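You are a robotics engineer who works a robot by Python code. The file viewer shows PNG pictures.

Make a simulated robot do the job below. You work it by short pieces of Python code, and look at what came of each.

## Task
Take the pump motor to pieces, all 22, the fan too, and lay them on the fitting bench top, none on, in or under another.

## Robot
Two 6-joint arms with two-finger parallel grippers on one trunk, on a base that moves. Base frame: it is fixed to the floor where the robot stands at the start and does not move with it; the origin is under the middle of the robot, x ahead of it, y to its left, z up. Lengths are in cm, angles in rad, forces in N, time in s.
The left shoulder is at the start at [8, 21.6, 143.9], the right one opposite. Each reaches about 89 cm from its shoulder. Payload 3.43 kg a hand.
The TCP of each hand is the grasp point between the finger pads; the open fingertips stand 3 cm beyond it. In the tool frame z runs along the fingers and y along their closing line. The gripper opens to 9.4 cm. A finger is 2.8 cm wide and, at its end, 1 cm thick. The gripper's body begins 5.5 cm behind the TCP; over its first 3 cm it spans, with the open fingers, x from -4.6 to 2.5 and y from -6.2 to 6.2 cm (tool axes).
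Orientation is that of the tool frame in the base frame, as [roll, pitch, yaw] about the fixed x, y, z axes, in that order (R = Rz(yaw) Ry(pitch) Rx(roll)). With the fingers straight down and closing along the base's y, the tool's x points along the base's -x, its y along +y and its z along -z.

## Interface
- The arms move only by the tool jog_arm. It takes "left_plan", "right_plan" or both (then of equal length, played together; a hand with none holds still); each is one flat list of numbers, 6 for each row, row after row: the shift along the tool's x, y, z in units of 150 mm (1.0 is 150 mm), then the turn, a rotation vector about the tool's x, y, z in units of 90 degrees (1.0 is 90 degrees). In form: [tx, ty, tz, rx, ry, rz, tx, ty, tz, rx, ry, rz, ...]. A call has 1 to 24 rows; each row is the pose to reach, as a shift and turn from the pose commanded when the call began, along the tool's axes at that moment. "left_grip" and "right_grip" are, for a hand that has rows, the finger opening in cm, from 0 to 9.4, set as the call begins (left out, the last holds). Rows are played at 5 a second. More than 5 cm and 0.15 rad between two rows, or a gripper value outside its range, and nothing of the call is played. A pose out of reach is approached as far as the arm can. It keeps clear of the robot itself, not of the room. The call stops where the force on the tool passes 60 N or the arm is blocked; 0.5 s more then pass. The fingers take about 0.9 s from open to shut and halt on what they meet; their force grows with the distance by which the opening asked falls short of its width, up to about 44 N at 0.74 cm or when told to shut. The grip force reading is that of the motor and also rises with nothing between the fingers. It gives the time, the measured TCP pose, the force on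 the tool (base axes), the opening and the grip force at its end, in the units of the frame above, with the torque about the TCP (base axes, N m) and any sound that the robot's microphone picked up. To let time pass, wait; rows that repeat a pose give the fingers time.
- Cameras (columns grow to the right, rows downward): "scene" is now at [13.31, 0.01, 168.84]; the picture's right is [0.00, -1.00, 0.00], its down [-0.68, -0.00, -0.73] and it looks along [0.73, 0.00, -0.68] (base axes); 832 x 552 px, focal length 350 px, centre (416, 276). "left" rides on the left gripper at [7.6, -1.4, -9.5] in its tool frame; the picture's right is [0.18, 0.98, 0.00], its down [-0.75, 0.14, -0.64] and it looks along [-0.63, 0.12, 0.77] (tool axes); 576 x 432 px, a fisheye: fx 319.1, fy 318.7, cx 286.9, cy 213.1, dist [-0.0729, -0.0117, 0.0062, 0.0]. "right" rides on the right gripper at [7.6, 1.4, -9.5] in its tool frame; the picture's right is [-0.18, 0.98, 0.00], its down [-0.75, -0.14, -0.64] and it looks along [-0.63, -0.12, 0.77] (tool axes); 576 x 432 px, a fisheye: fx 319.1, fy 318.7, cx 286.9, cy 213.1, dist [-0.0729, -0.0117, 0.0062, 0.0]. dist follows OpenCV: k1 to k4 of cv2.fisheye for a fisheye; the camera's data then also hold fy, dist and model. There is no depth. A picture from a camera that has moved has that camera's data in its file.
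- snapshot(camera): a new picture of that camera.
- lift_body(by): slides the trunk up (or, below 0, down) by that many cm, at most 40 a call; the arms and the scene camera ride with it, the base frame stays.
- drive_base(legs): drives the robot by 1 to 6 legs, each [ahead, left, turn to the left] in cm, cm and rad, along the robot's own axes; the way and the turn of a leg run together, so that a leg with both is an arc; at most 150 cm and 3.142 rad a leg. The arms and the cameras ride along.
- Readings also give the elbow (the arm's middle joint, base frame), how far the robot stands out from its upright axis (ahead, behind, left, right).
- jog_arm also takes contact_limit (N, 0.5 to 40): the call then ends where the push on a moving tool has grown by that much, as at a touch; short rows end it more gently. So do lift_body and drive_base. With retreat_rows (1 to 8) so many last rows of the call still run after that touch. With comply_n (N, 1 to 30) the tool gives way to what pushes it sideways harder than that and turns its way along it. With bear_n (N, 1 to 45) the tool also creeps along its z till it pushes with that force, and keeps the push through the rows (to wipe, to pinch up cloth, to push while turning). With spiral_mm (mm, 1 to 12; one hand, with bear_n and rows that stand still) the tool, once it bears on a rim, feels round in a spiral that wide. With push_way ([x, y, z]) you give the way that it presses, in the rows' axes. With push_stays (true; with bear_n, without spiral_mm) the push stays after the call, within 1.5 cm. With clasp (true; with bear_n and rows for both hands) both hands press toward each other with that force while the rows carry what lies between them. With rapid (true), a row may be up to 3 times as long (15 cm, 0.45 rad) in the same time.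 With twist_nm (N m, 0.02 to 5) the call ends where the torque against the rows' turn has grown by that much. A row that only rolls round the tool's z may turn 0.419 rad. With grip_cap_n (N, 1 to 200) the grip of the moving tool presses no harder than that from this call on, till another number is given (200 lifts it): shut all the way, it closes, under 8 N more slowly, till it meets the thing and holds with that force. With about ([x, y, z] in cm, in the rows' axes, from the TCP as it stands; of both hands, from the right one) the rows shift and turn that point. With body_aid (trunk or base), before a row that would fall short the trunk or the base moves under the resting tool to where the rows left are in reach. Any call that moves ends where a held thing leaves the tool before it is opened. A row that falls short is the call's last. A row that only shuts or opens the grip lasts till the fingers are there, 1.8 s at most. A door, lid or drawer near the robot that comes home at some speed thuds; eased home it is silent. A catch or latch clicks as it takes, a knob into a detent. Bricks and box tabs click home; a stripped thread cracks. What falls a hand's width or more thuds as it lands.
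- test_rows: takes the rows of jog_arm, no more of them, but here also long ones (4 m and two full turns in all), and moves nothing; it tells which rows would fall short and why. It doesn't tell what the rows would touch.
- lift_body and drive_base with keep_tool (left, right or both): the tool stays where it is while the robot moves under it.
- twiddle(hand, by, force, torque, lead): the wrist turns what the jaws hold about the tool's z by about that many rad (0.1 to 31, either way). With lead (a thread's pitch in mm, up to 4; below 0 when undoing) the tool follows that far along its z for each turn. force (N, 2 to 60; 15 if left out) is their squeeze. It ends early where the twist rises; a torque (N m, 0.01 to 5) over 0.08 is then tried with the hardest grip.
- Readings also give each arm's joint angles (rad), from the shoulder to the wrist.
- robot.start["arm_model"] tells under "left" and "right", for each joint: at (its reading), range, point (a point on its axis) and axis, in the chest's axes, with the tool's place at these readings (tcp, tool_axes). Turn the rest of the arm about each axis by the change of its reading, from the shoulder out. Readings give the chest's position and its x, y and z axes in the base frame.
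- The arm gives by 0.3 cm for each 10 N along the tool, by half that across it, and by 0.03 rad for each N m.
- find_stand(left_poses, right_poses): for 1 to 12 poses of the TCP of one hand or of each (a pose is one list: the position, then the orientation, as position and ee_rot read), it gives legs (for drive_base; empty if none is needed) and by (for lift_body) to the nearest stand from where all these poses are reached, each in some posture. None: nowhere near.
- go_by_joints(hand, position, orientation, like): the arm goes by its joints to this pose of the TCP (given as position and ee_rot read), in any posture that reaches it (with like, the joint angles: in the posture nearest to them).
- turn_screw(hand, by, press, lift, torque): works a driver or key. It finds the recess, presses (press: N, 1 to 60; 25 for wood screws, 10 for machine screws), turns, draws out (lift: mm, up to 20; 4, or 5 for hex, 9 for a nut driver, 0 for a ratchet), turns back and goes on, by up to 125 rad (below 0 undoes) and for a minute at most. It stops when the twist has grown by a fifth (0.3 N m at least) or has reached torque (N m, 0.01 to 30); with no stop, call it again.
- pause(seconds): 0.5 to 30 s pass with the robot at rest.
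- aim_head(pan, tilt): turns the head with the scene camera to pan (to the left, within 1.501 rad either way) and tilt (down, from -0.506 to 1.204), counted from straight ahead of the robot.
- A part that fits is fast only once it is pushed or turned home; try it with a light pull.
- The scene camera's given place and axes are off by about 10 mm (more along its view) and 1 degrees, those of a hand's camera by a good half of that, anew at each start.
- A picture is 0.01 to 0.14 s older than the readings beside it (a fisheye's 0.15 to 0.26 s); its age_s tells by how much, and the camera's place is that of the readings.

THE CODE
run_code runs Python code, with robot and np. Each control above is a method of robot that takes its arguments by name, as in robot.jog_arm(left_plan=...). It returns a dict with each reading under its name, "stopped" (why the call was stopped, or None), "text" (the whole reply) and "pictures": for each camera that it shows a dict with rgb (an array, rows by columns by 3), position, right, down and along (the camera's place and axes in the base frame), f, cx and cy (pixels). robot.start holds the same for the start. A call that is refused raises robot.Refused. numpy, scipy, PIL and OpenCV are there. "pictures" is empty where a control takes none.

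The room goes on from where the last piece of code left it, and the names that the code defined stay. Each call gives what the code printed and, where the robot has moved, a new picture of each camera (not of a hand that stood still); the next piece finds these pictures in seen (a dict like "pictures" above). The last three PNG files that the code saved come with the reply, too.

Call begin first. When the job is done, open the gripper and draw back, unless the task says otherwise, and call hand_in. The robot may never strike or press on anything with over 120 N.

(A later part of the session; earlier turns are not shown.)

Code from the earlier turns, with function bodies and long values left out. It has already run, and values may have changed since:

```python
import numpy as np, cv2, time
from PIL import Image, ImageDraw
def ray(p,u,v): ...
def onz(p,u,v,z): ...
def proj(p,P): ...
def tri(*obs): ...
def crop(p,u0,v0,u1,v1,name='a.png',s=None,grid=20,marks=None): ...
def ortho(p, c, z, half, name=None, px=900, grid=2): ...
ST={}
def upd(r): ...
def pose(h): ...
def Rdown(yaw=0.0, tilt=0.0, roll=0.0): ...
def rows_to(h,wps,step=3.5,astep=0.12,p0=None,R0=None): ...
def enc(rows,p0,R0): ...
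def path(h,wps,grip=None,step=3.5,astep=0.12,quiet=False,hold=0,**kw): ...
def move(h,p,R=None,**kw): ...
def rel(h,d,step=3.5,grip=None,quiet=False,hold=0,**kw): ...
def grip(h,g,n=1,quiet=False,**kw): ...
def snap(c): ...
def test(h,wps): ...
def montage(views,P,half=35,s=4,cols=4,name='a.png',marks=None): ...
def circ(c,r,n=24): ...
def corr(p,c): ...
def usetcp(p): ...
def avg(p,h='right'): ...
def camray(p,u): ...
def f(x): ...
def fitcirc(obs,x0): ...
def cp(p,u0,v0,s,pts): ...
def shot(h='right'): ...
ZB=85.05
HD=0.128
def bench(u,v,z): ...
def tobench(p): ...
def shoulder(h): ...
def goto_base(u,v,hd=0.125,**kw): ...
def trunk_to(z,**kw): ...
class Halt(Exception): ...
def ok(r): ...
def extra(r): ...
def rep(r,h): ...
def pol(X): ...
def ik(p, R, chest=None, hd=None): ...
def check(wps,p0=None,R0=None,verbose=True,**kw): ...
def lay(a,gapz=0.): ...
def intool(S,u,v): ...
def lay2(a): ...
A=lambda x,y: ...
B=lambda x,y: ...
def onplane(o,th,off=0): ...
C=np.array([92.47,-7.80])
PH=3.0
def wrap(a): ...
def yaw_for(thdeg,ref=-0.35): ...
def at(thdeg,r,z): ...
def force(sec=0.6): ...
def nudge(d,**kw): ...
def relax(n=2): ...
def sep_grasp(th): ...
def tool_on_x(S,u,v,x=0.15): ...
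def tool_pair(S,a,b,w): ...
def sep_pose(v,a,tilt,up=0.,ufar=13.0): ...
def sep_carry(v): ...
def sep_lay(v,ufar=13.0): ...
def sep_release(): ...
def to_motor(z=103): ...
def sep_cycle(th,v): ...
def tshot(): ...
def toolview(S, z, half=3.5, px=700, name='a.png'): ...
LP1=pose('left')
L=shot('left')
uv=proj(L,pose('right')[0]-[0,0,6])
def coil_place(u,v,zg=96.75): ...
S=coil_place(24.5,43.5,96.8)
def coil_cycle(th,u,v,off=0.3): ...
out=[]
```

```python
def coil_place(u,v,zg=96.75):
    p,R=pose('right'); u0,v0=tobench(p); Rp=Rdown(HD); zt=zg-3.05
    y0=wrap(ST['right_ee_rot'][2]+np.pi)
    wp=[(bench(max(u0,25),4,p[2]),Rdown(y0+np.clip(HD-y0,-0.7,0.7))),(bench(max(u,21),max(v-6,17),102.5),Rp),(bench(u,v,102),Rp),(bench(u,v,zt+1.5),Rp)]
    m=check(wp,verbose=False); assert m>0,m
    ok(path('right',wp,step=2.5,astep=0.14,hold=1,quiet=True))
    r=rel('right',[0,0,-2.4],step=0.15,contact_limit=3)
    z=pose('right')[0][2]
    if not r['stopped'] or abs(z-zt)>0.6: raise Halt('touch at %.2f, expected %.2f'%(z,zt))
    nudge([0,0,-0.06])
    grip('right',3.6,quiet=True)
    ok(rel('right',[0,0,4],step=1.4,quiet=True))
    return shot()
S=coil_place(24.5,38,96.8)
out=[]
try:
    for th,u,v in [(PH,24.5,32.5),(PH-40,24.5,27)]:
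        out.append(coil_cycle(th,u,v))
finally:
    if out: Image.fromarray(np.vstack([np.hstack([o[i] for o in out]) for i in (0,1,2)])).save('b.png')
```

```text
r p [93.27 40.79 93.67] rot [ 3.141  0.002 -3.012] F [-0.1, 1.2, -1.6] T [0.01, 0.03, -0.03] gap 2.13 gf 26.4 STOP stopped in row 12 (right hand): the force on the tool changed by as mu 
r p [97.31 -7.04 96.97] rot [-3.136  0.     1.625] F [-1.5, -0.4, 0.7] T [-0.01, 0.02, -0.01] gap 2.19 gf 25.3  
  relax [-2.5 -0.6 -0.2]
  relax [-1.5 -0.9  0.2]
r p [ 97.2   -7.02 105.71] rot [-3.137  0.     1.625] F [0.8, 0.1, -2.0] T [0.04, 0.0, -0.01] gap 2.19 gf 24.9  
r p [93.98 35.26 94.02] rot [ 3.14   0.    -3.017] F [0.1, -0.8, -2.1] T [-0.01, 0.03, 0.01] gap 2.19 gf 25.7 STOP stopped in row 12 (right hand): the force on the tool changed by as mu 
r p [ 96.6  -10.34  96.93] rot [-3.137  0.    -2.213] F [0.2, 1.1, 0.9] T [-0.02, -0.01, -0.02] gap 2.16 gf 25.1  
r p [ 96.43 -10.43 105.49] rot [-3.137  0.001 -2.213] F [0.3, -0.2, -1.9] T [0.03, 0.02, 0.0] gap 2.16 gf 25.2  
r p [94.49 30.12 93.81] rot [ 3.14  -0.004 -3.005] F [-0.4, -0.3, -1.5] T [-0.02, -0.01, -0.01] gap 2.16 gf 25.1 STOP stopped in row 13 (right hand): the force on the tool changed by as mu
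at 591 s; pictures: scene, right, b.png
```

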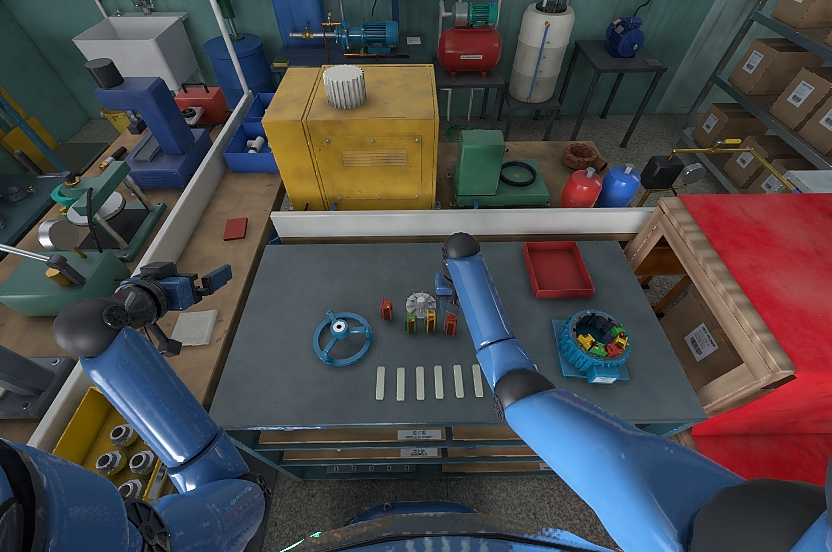

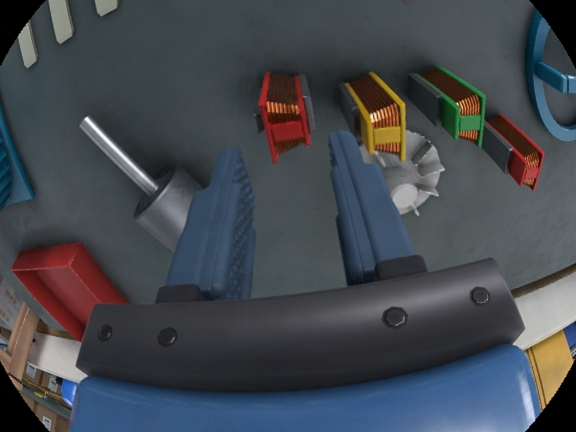

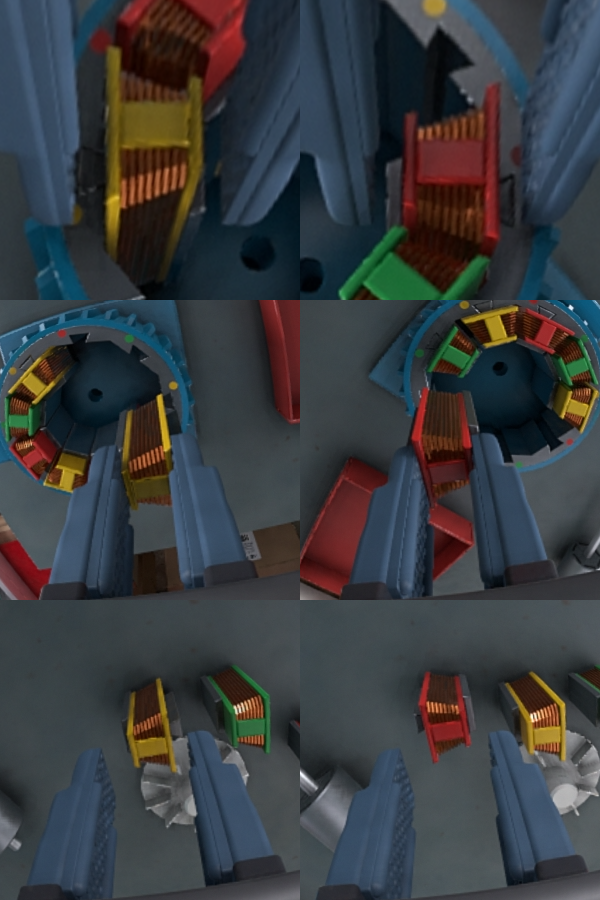

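```python
Image.fromarray(S['rgb']).save('a.png')
a=shot(); r=upd(robot.pause(seconds=8)); b=shot(); print(extra(r))
Image.fromarray(np.hstack([a['rgb'][40:230,330:576],b['rgb'][40:230,330:576]])).resize((984,380),Image.BICUBIC).save('b.png')
crop(snap('scene'),300,270,520,410,'c.png',s=4)
```

```text
at 599 s; pictures: scene, a.png, b.png, c.png
```

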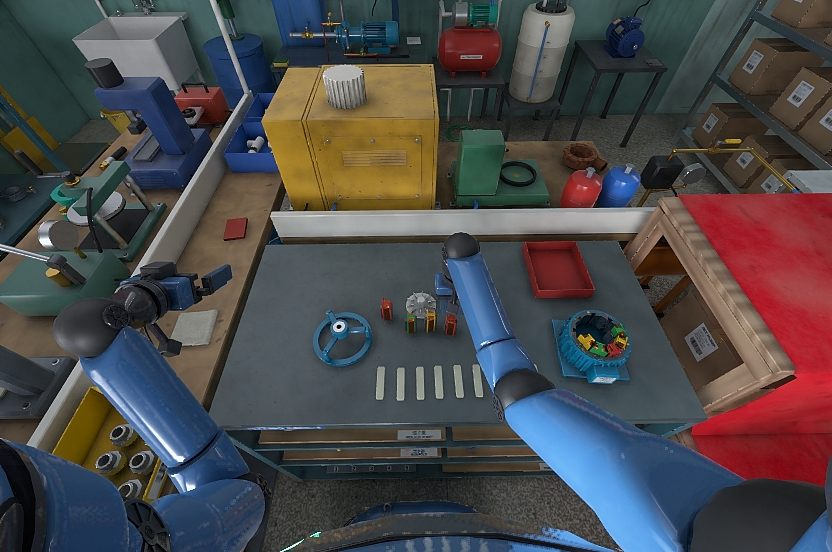

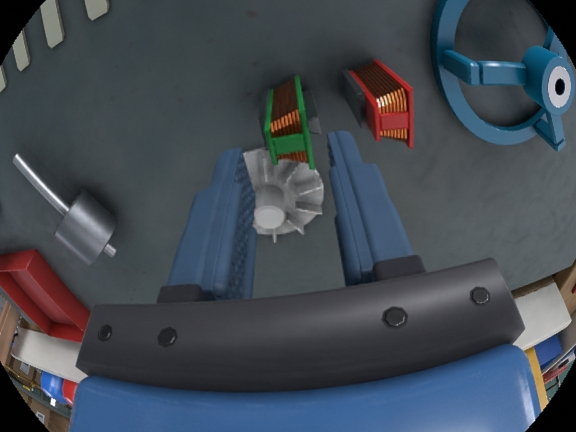

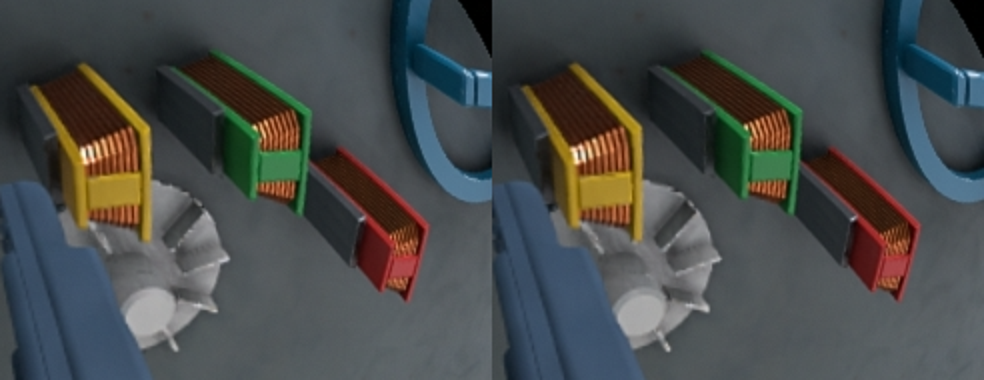

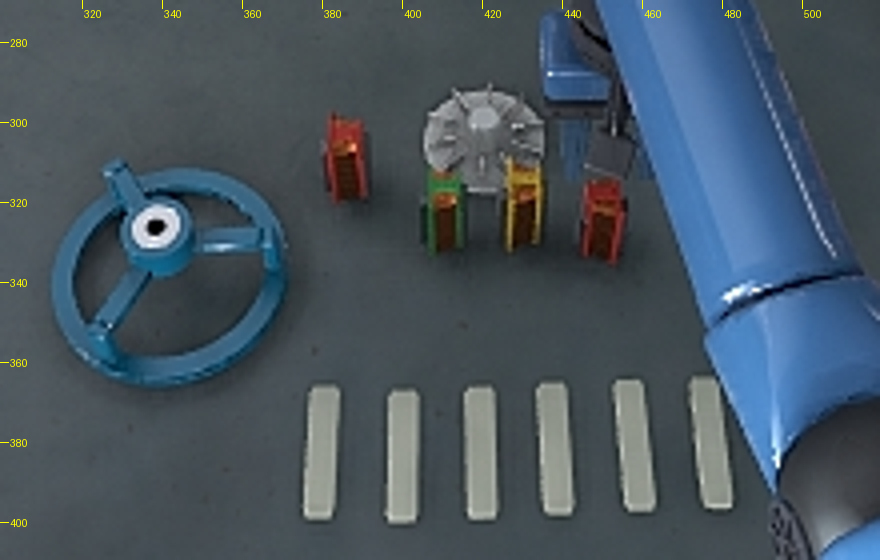

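```python
def watch(n=8,dt=1.0,box=(230,40,576,230),name='a.png',cam='right'):
    fr=[]
    for i in range(n):
        fr.append(snap(cam)['rgb'][box[1]:box[3],box[0]:box[2]].astype(np.float32))
        if i<n-1: upd(robot.pause(seconds=dt))
    fr=np.array([f/f.mean() for f in fr])*fr[0].mean()
    sd=np.array([cv2.GaussianBlur(f,(0,0),0.8) for f in fr]).std(0).max(-1)
    im=np.vstack([np.clip(fr.mean(0),0,255).astype(np.uint8),np.repeat(np.clip(sd*15,0,255).astype(np.uint8)[...,None],3,-1)])
    s=max(1,int(1000/max(im.shape[:2]))); Image.fromarray(im).resize((im.shape[1]*s,im.shape[0]*s),Image.BICUBIC).save(name); return fr
fr=watch(10,1.3)
```

```text
at 610 s; pictures: scene, a.png
```

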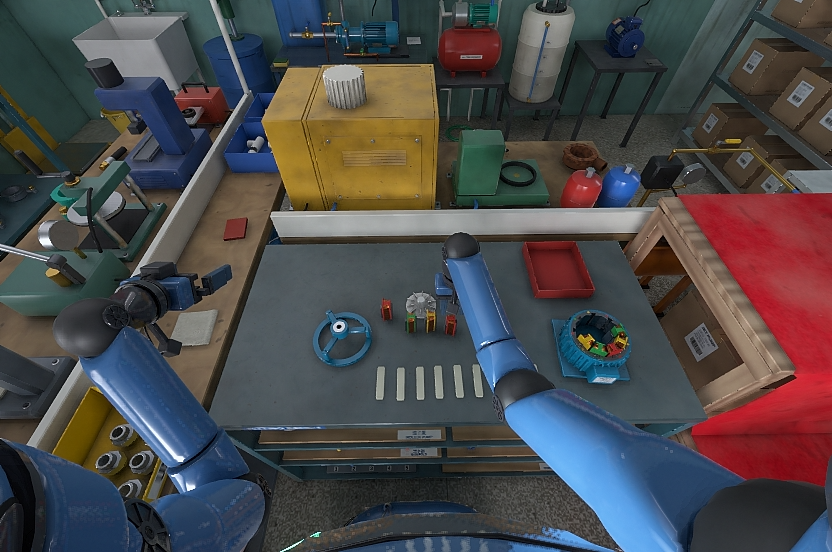

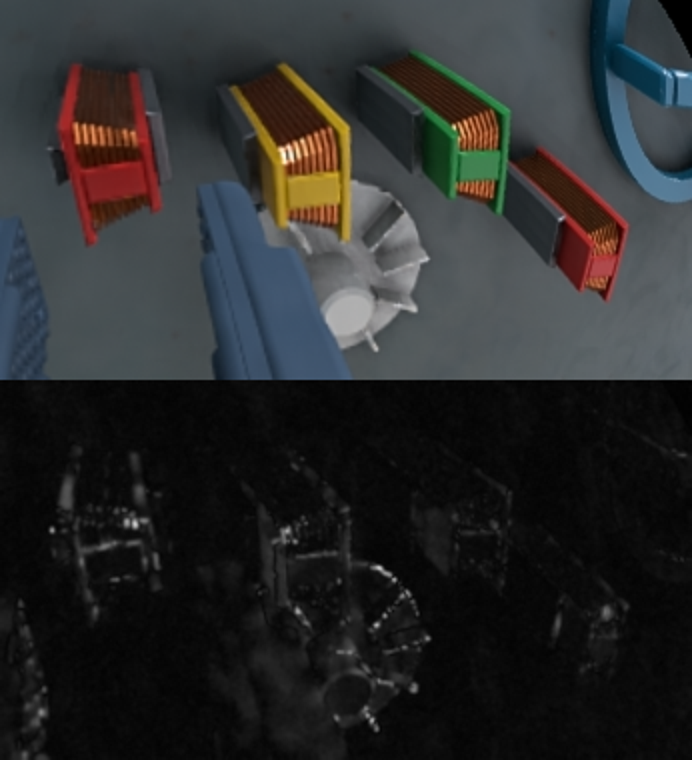

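```python
b=shot(); print(tobench(onz(S,393,122,92.0)),tobench(onz(b,530,173,92.0)))
r=trunk_to(150.3)
out=[]; SC=[]
try:
    for th,u,v in [(PH-80,18,43.5),(PH-120,18,37.25)]:
        out.append(coil_cycle(th,u,v)); SC.append(shot())
finally:
    if out: Image.fromarray(np.vstack([np.hstack([o[i] for o in out]) for i in (0,1,2)])).save('b.png')
```

```text
[24.667 43.617] [29.359 44.933]
trunk [34.1, 31.56, 150.24] None 
r p [ 93.85 -12.26  96.74] rot [ 3.14   0.002 -2.908] F [-1.1, 3.4, 1.1] T [0.24, 0.04, -0.02] gap 2.13 gf 25.9  
  relax [-0.7  3.7 -0.1]
  relax [-0.6  2.1  0.7]
r p [ 93.73 -12.36 105.68] rot [-3.135  0.    -2.907] F [-0.1, 0.1, -3.1] T [0.01, -0.01, 0.02] gap 2.13 gf 25.8  
r p [85.93 45.39 93.84] rot [-3.139  0.002 -3.012] F [0.2, -0.3, -1.9] T [0.0, -0.01, -0.02] gap 2.13 gf 25.8 STOP stopped in row 12 (right hand): the force on the tool changed by as mu 
r p [ 90.78 -12.17  96.73] rot [3.141 0.002 2.672] F [1.0, 2.7, -0.1] T [0.03, -0.04, -0.02] gap 2.15 gf 26.0  
  relax [1.2 3.2 0.5]
  relax [1.3 1.8 0.9]
r p [ 90.59 -12.2  105.55] rot [-3.14   0.002  2.672] F [-0.3, -0.1, -1.4] T [0.01, -0.01, -0.03] gap 2.15 gf 26.5  
r p [86.73 39.22 93.72] rot [-3.139 -0.003 -3.015] F [1.0, 0.1, -2.5] T [0.02, -0.02, -0.04] gap 2.15 gf 26.1 STOP stopped in row 13 (right hand): the force on the tool changed by as mu
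at 667 s; pictures: scene, right, left, b.png
```

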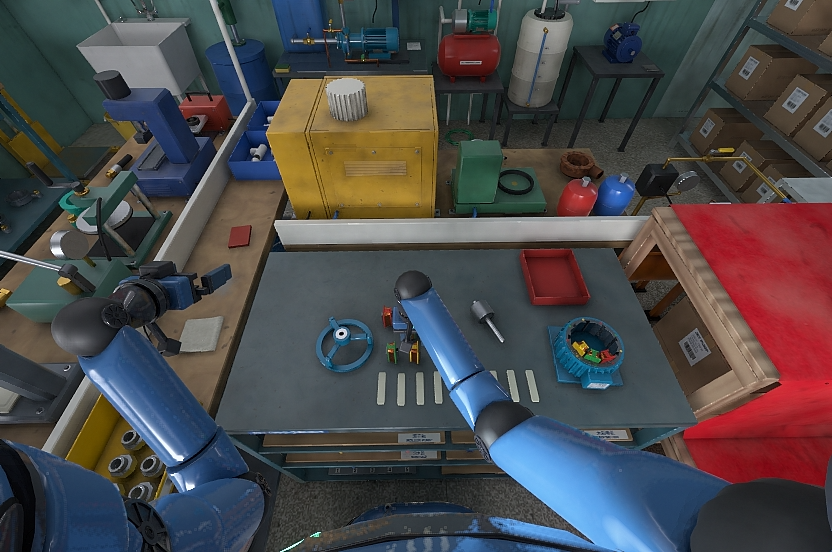

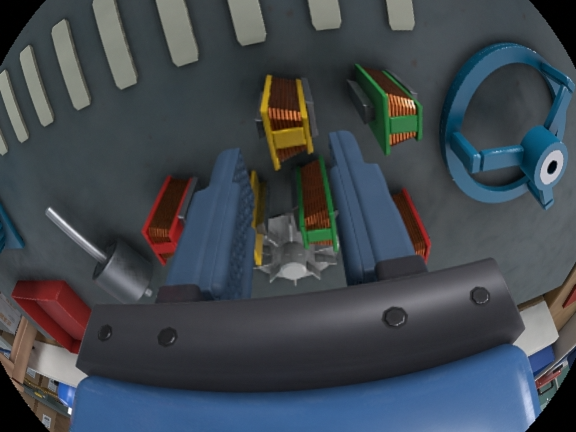

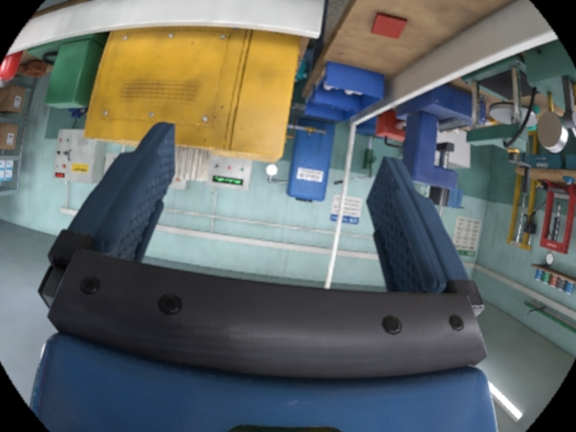

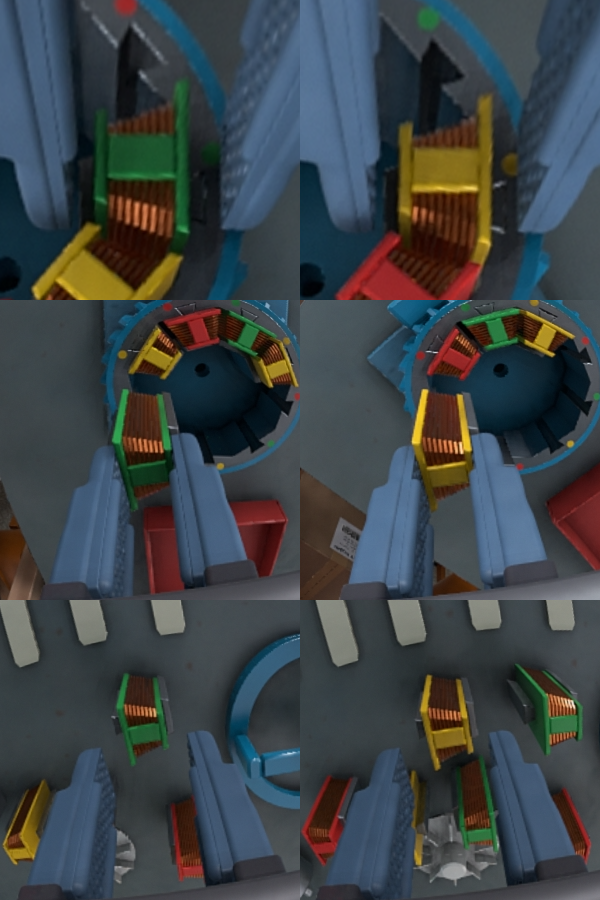

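```python
out=[]
try:
    for th,u,v,off in [(PH-160,18,31,0.35),(PH-200,18,24.75,0.35),(PH-240,18,18.5,0)]:
        out.append(coil_cycle(th,u,v,off)); SC.append(shot())
finally:
    if out: Image.fromarray(np.vstack([np.hstack([o[i] for o in out]) for i in (0,1,2)])).save('b.png')
r=ok(path('right',[(bench(19,14,102),None),(bench(22,0,104),Rdown(-0.3)),([C[0]+5.5,C[1]-1,103],Rdown(0.0))],hold=2,grip=9.4))
crop(shot(),160,0,420,200,'a.png',s=4)
```

```text
r p [88.3  -9.92 96.71] rot [3.14  0.002 1.965] F [0.4, -0.2, 0.6] T [0.01, -0.02, -0.01] gap 2.17 gf 25.7  
r p [ 88.36 -10.   105.45] rot [3.139 0.002 1.965] F [0.9, 0.2, -2.4] T [0.01, 0.01, 0.01] gap 2.17 gf 25.3  
r p [87.39 33.14 93.67] rot [ 3.14  -0.005 -3.013] F [0.3, 0.0, -1.5] T [-0.02, -0.04, 0.01] gap 2.17 gf 25.4 STOP stopped in row 13 (right hand): the force on the tool changed by as mu 
r p [87.97 -6.9  96.76] rot [3.138 0.008 1.27 ] F [-1.1, -0.1, 0.8] T [0.04, 0.02, -0.02] gap 2.14 gf 26.1  
r p [ 87.76  -6.88 105.53] rot [3.138 0.008 1.27 ] F [0.3, -0.5, -1.5] T [-0.04, 0.02, -0.01] gap 2.14 gf 26.2  
r p [88.33 26.81 93.9 ] rot [ 3.135  0.    -3.014] F [-0.1, -0.1, -1.5] T [-0.01, 0.03, 0.04] gap 2.14 gf 26.0 STOP stopped in row 13 (right hand): the force on the tool changed by as mu 
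r p [89.81 -3.92 96.56] rot [-3.138  0.    -2.566] F [2.0, -4.9, -0.5] T [-0.08, -0.08, -0.03] gap 2.18 gf 26.9  
  relax [ 2.5 -4.8 -0.1]
  relax [ 1.5 -1.7 -0.7]
r p [ 89.87  -3.95 105.43] rot [ 3.138 -0.001 -2.565] F [-0.1, 0.0, -3.1] T [-0.04, 0.02, 0.0] gap 2.18 gf 26.2  
r p [89.11 20.73 93.72] rot [-3.141  0.    -3.014] F [-0.4, 0.1, -2.1] T [0.0, 0.0, 0.0] gap 2.18 gf 25.7 STOP stopped in row 12 (right hand): the force on the tool changed by as mu 
r p [ 97.95  -8.6  103.09] rot [3.14  0.002 3.141] F [0.2, -0.2, 0.5] T [-0.02, -0.01, 0.0] gap 9.36 gf 0.1
at 745 s; pictures: scene, right, b.png, a.png
```

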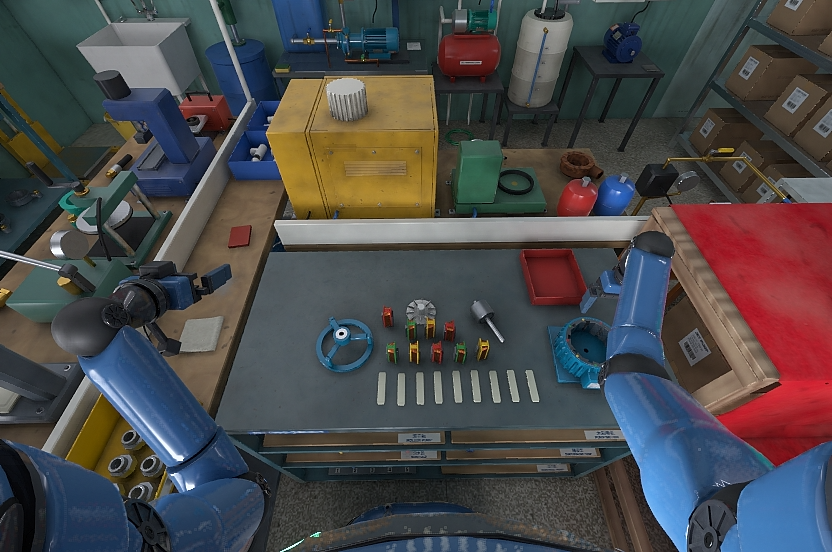

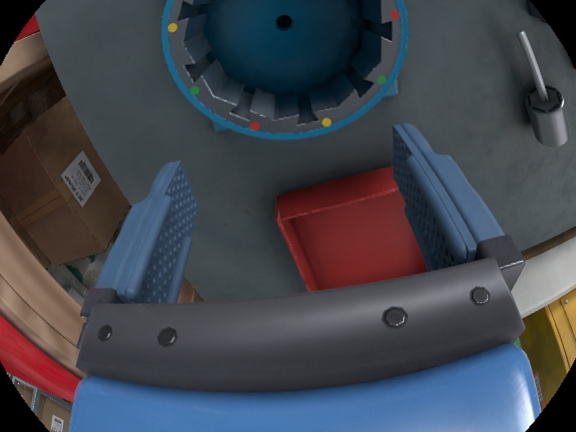

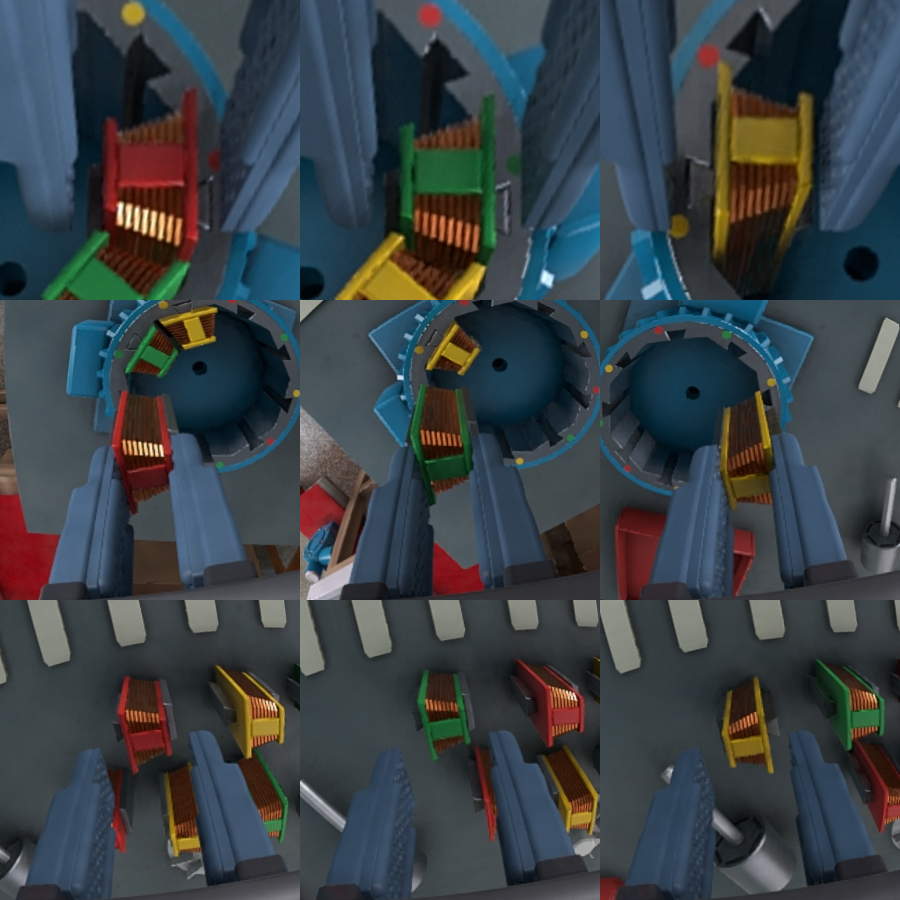

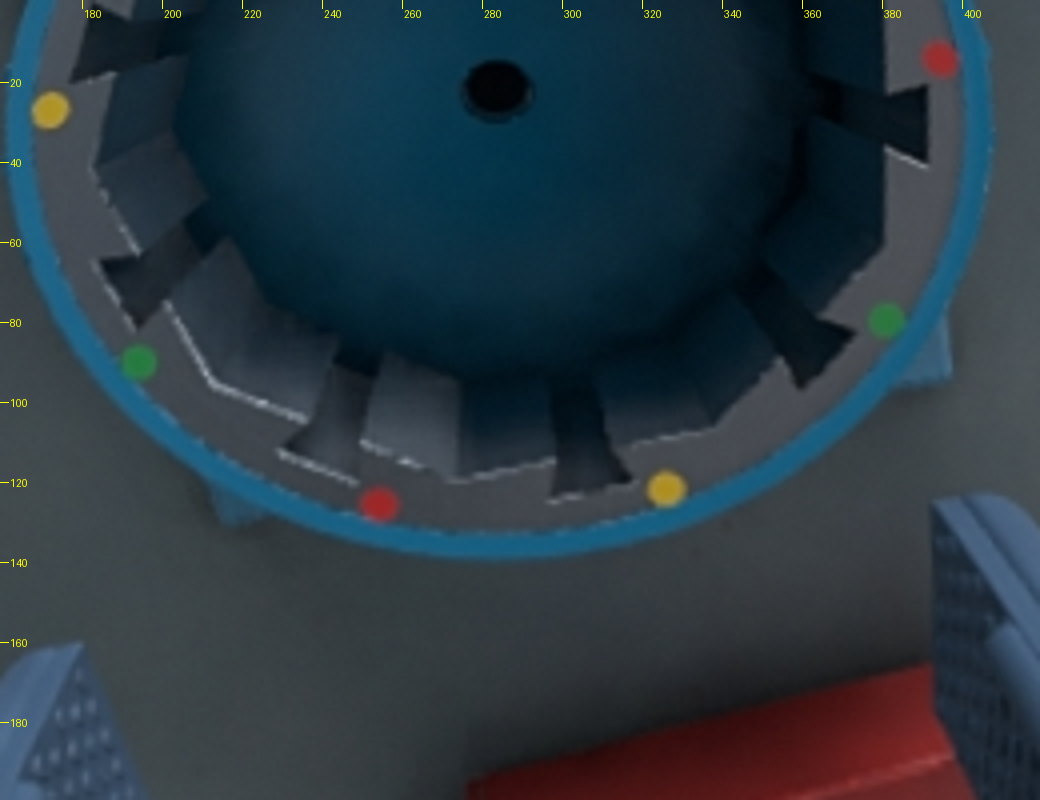

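```python
wp=[(bench(24,5,107),Rdown(0.1)),(bench(26,30,107),Rdown(HD))]
assert check(wp)>0
r=ok(path('right',wp,hold=2))
A1=shot()
fr=watch(7,10,box=(0,0,576,220),name='a.png')
A2=shot()
ortho(A2,bench(20,30,0),ZB,22,'b.png',px=1000,grid=4)
```

```text
margin 0.093 at row 6/13 [ 96.463  14.285 107.   ] [ 0.067  0.507  1.407  0.    -1.914  0.046] jump 0.08
r p [ 95.6   33.14 106.91] rot [-3.138  0.002 -3.013] F [0.3, 0.7, 0.3] T [0.01, 0.04, -0.03] gap 9.36 gf 0.0
at 809 s; pictures: scene, right, a.png, b.png
```

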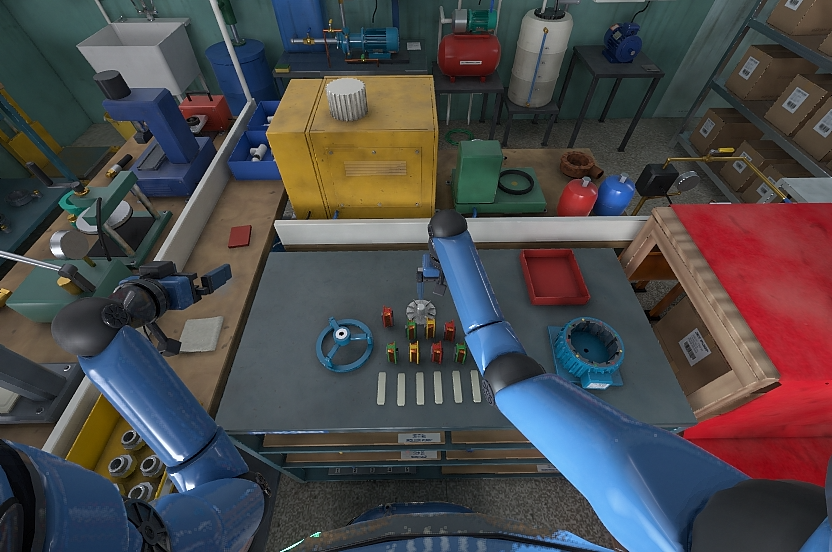

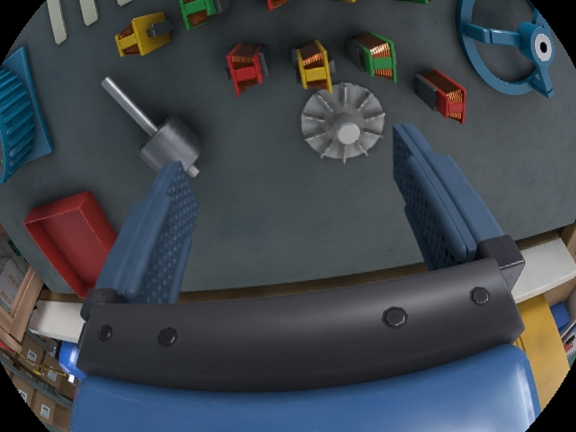

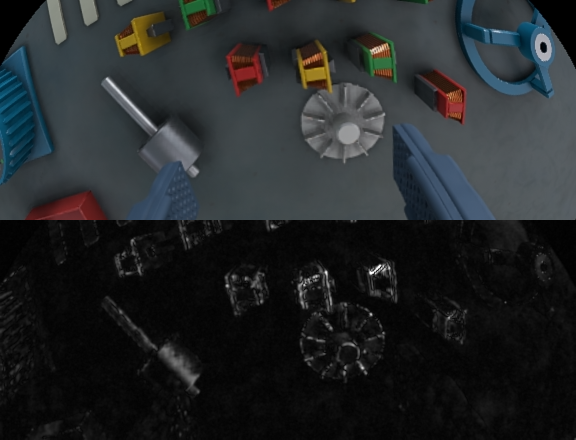

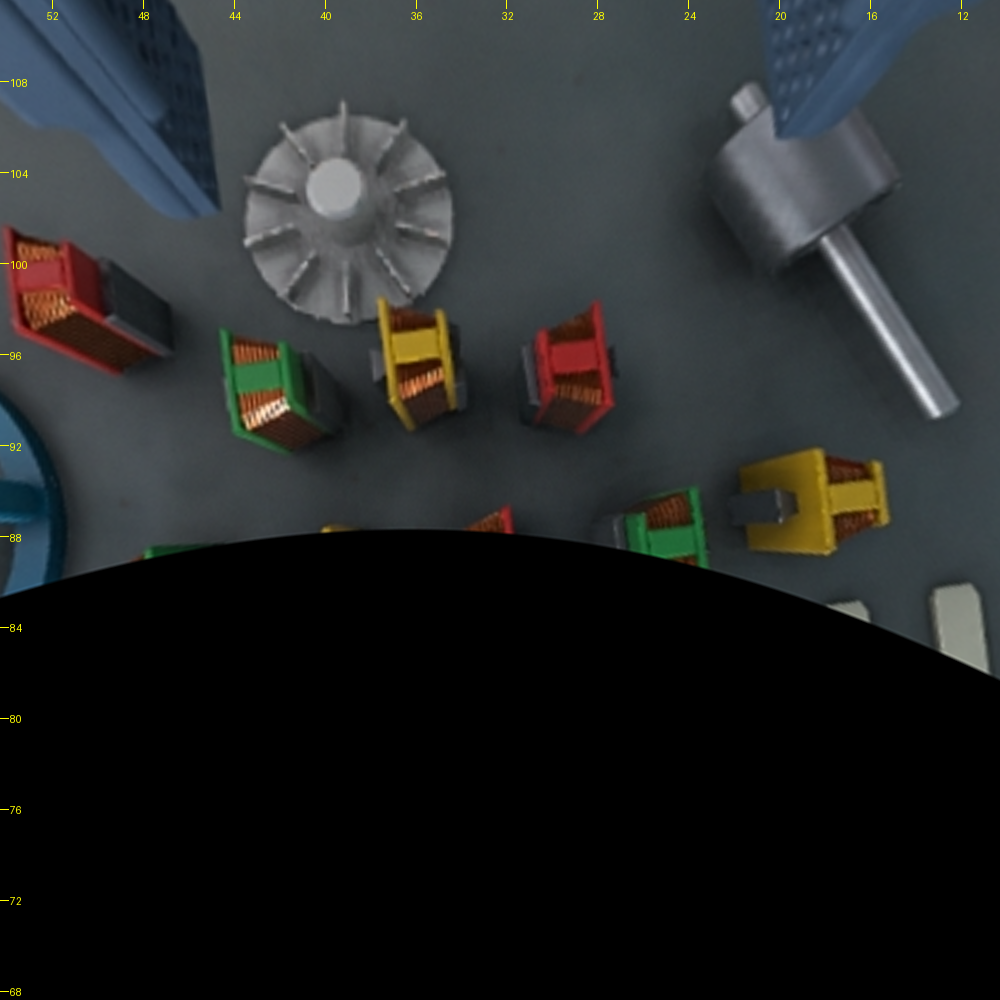

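```python
wp=[(bench(17,31,104),Rdown(HD))]
assert check(wp)>0
r=ok(path('right',wp,hold=3))
B0=shot()
CP=[(29.4,44.9),(24.5,38),(24.5,32.5),(24.5,27),(18,43.5),(18,37.25),(18,31),(18,24.75),(18,18.5)]
pts=np.array([proj(B0,bench(u,v,92.0)) for u,v in CP]+[proj(B0,bench(33,35,88.2))],np.float32)
g0=cv2.cvtColor(B0['rgb'],cv2.COLOR_RGB2GRAY); D=[]
for i in range(8):
    t0=upd(robot.pause(seconds=0.7))['t']
    g=cv2.cvtColor(snap('right')['rgb'],cv2.COLOR_RGB2GRAY); g=np.clip(g*(g0.mean()/g.mean()),0,255).astype(np.uint8)
    q,st,_=cv2.calcOpticalFlowPyrLK(g0,g,pts.reshape(-1,1,2),None,winSize=(25,25),maxLevel=1)
    D.append(np.linalg.norm(q.reshape(-1,2)-pts,axis=1))
print(np.round(np.array(D),2))
t1=robot.snapshot(camera='scene').get('t'); time.sleep(3); t2=robot.snapshot(camera='scene').get('t'); print(t0,t1,t2)
crop(B0,40,0,560,230,'a.png',s=2,marks=pts)
```

```text
margin 0.099 at row 2/3 [ 86.504  32.916 104.   ] [-0.352  0.353  1.555 -0.    -1.908 -0.352] jump 0.11
r p [ 86.45  32.87 103.98] rot [-3.138  0.003 -3.013] F [0.1, 0.2, 0.2] T [0.02, -0.02, 0.01] gap 9.36 gf 0.1  
[[0.04 0.55 0.48 0.08 0.85 0.89 0.63 0.4  0.69 0.12]
 [0.   0.76 0.84 0.43 1.33 1.09 0.7  0.8  0.6  0.52]
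 [0.02 1.   0.91 0.69 1.42 1.29 1.18 0.89 0.69 0.57]
 [0.04 0.94 0.78 0.55 1.37 1.24 0.93 0.92 0.63 0.55]
 [0.08 0.98 0.83 0.58 1.36 1.25 0.91 0.87 0.66 0.56]
 [0.09 0.95 0.81 0.52 1.37 1.22 0.93 0.91 0.62 0.54]
 [0.16 0.9  0.84 0.51 1.37 1.25 0.96 0.88 0.66 0.57]
 [0.03 0.92 0.91 0.59 1.34 1.25 0.91 0.87 0.66 0.48]]
815.4 None None
at 815 s; pictures: scene, right, a.png
```

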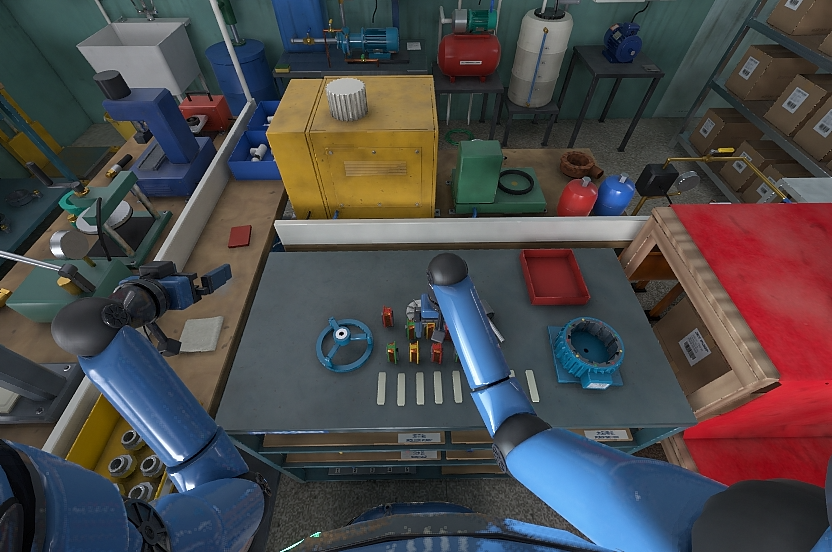

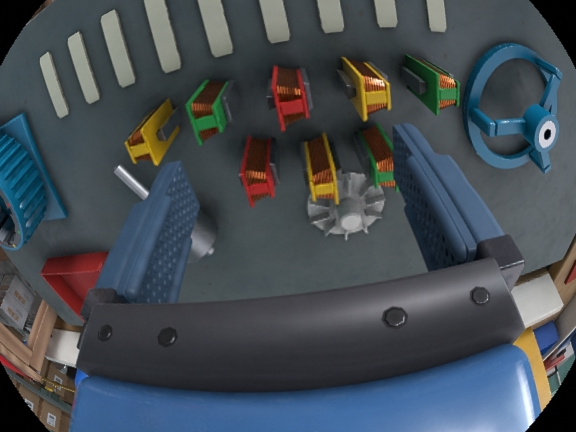

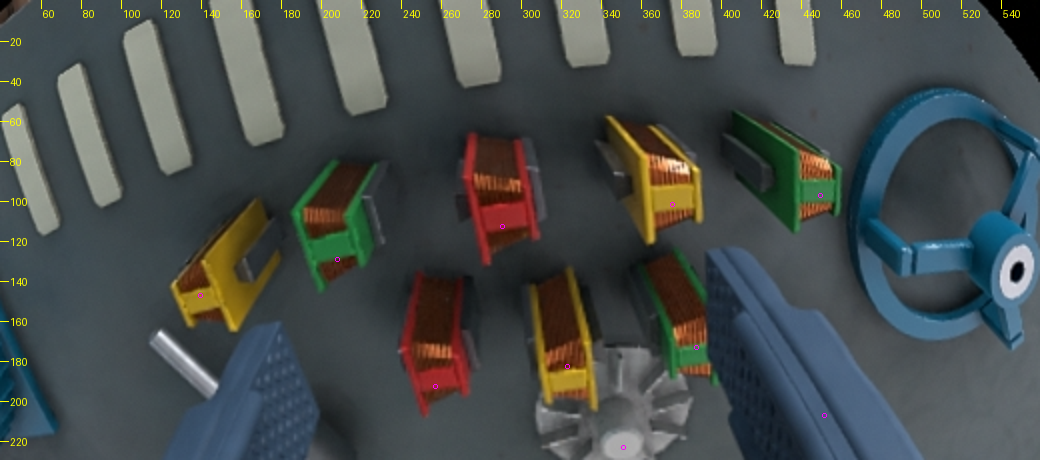

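```python
wp=[(bench(14,20,110),Rdown(0.0,0.4)),(bench(8,-2,121),Rdown(-0.3,0.9))]
assert check(wp)>0
r=ok(path('right',wp,hold=1))
r=goto_base(-46,36)
r=upd(robot.pause(seconds=10)); print(extra(r))
crop(snap('scene'),290,220,650,400,'a.png',s=3,grid=0)
```

```text
margin 0.049 at row 11/12 [ 81.79   -0.962 121.   ] [ 0.453 -0.157  2.516  0.02  -1.459  0.018] jump 0.14
r p [ 81.8   -0.73 121.22] rot [-3.139  0.898  2.844] F [-0.2, 1.0, -0.2] T [0.01, 0.02, 0.0] gap 9.36 gf 0.0  
base [22.98, 29.94, 0.128] [-46.384  36.157] None
at 830 s; pictures: scene, right, left, a.png
```

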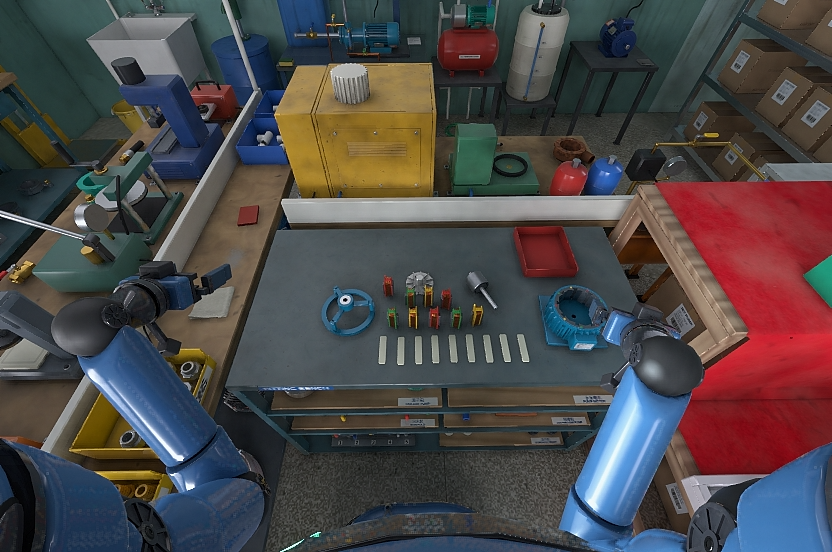

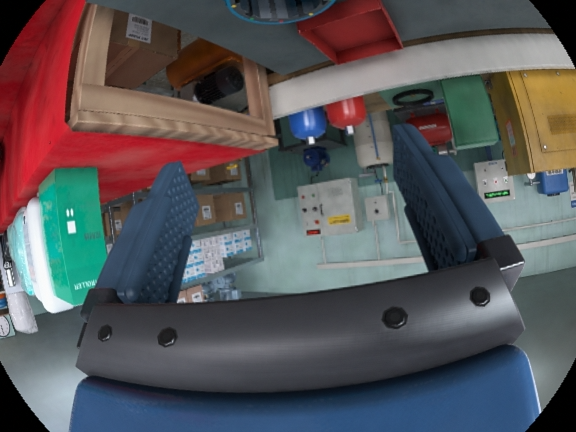

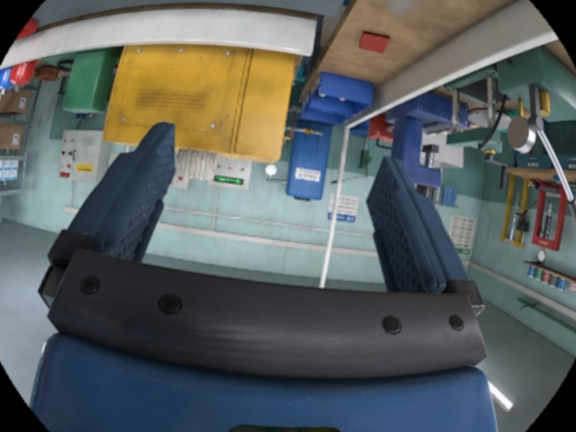

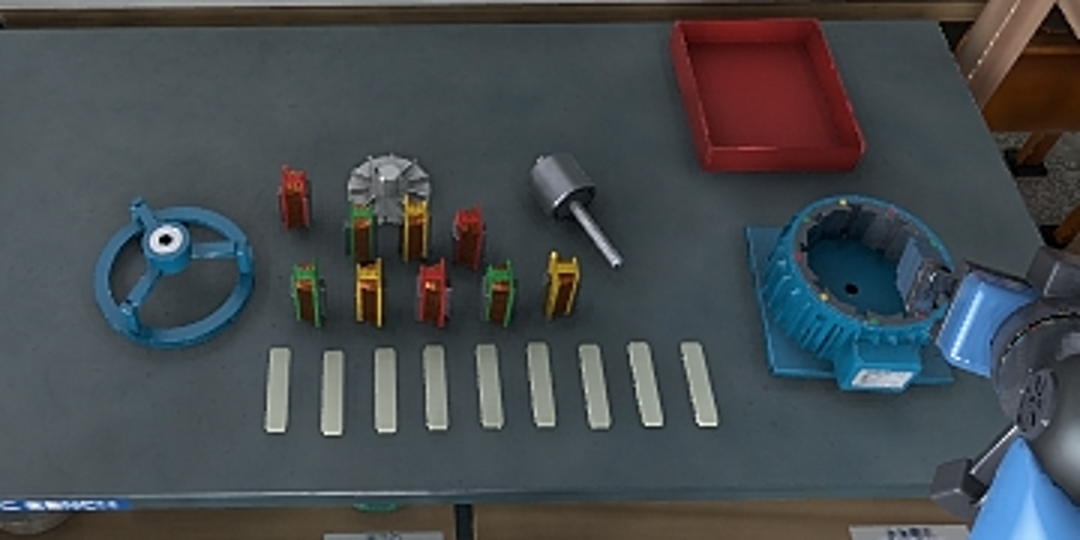

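Request:
hand_in()

```text
Handed in.
```

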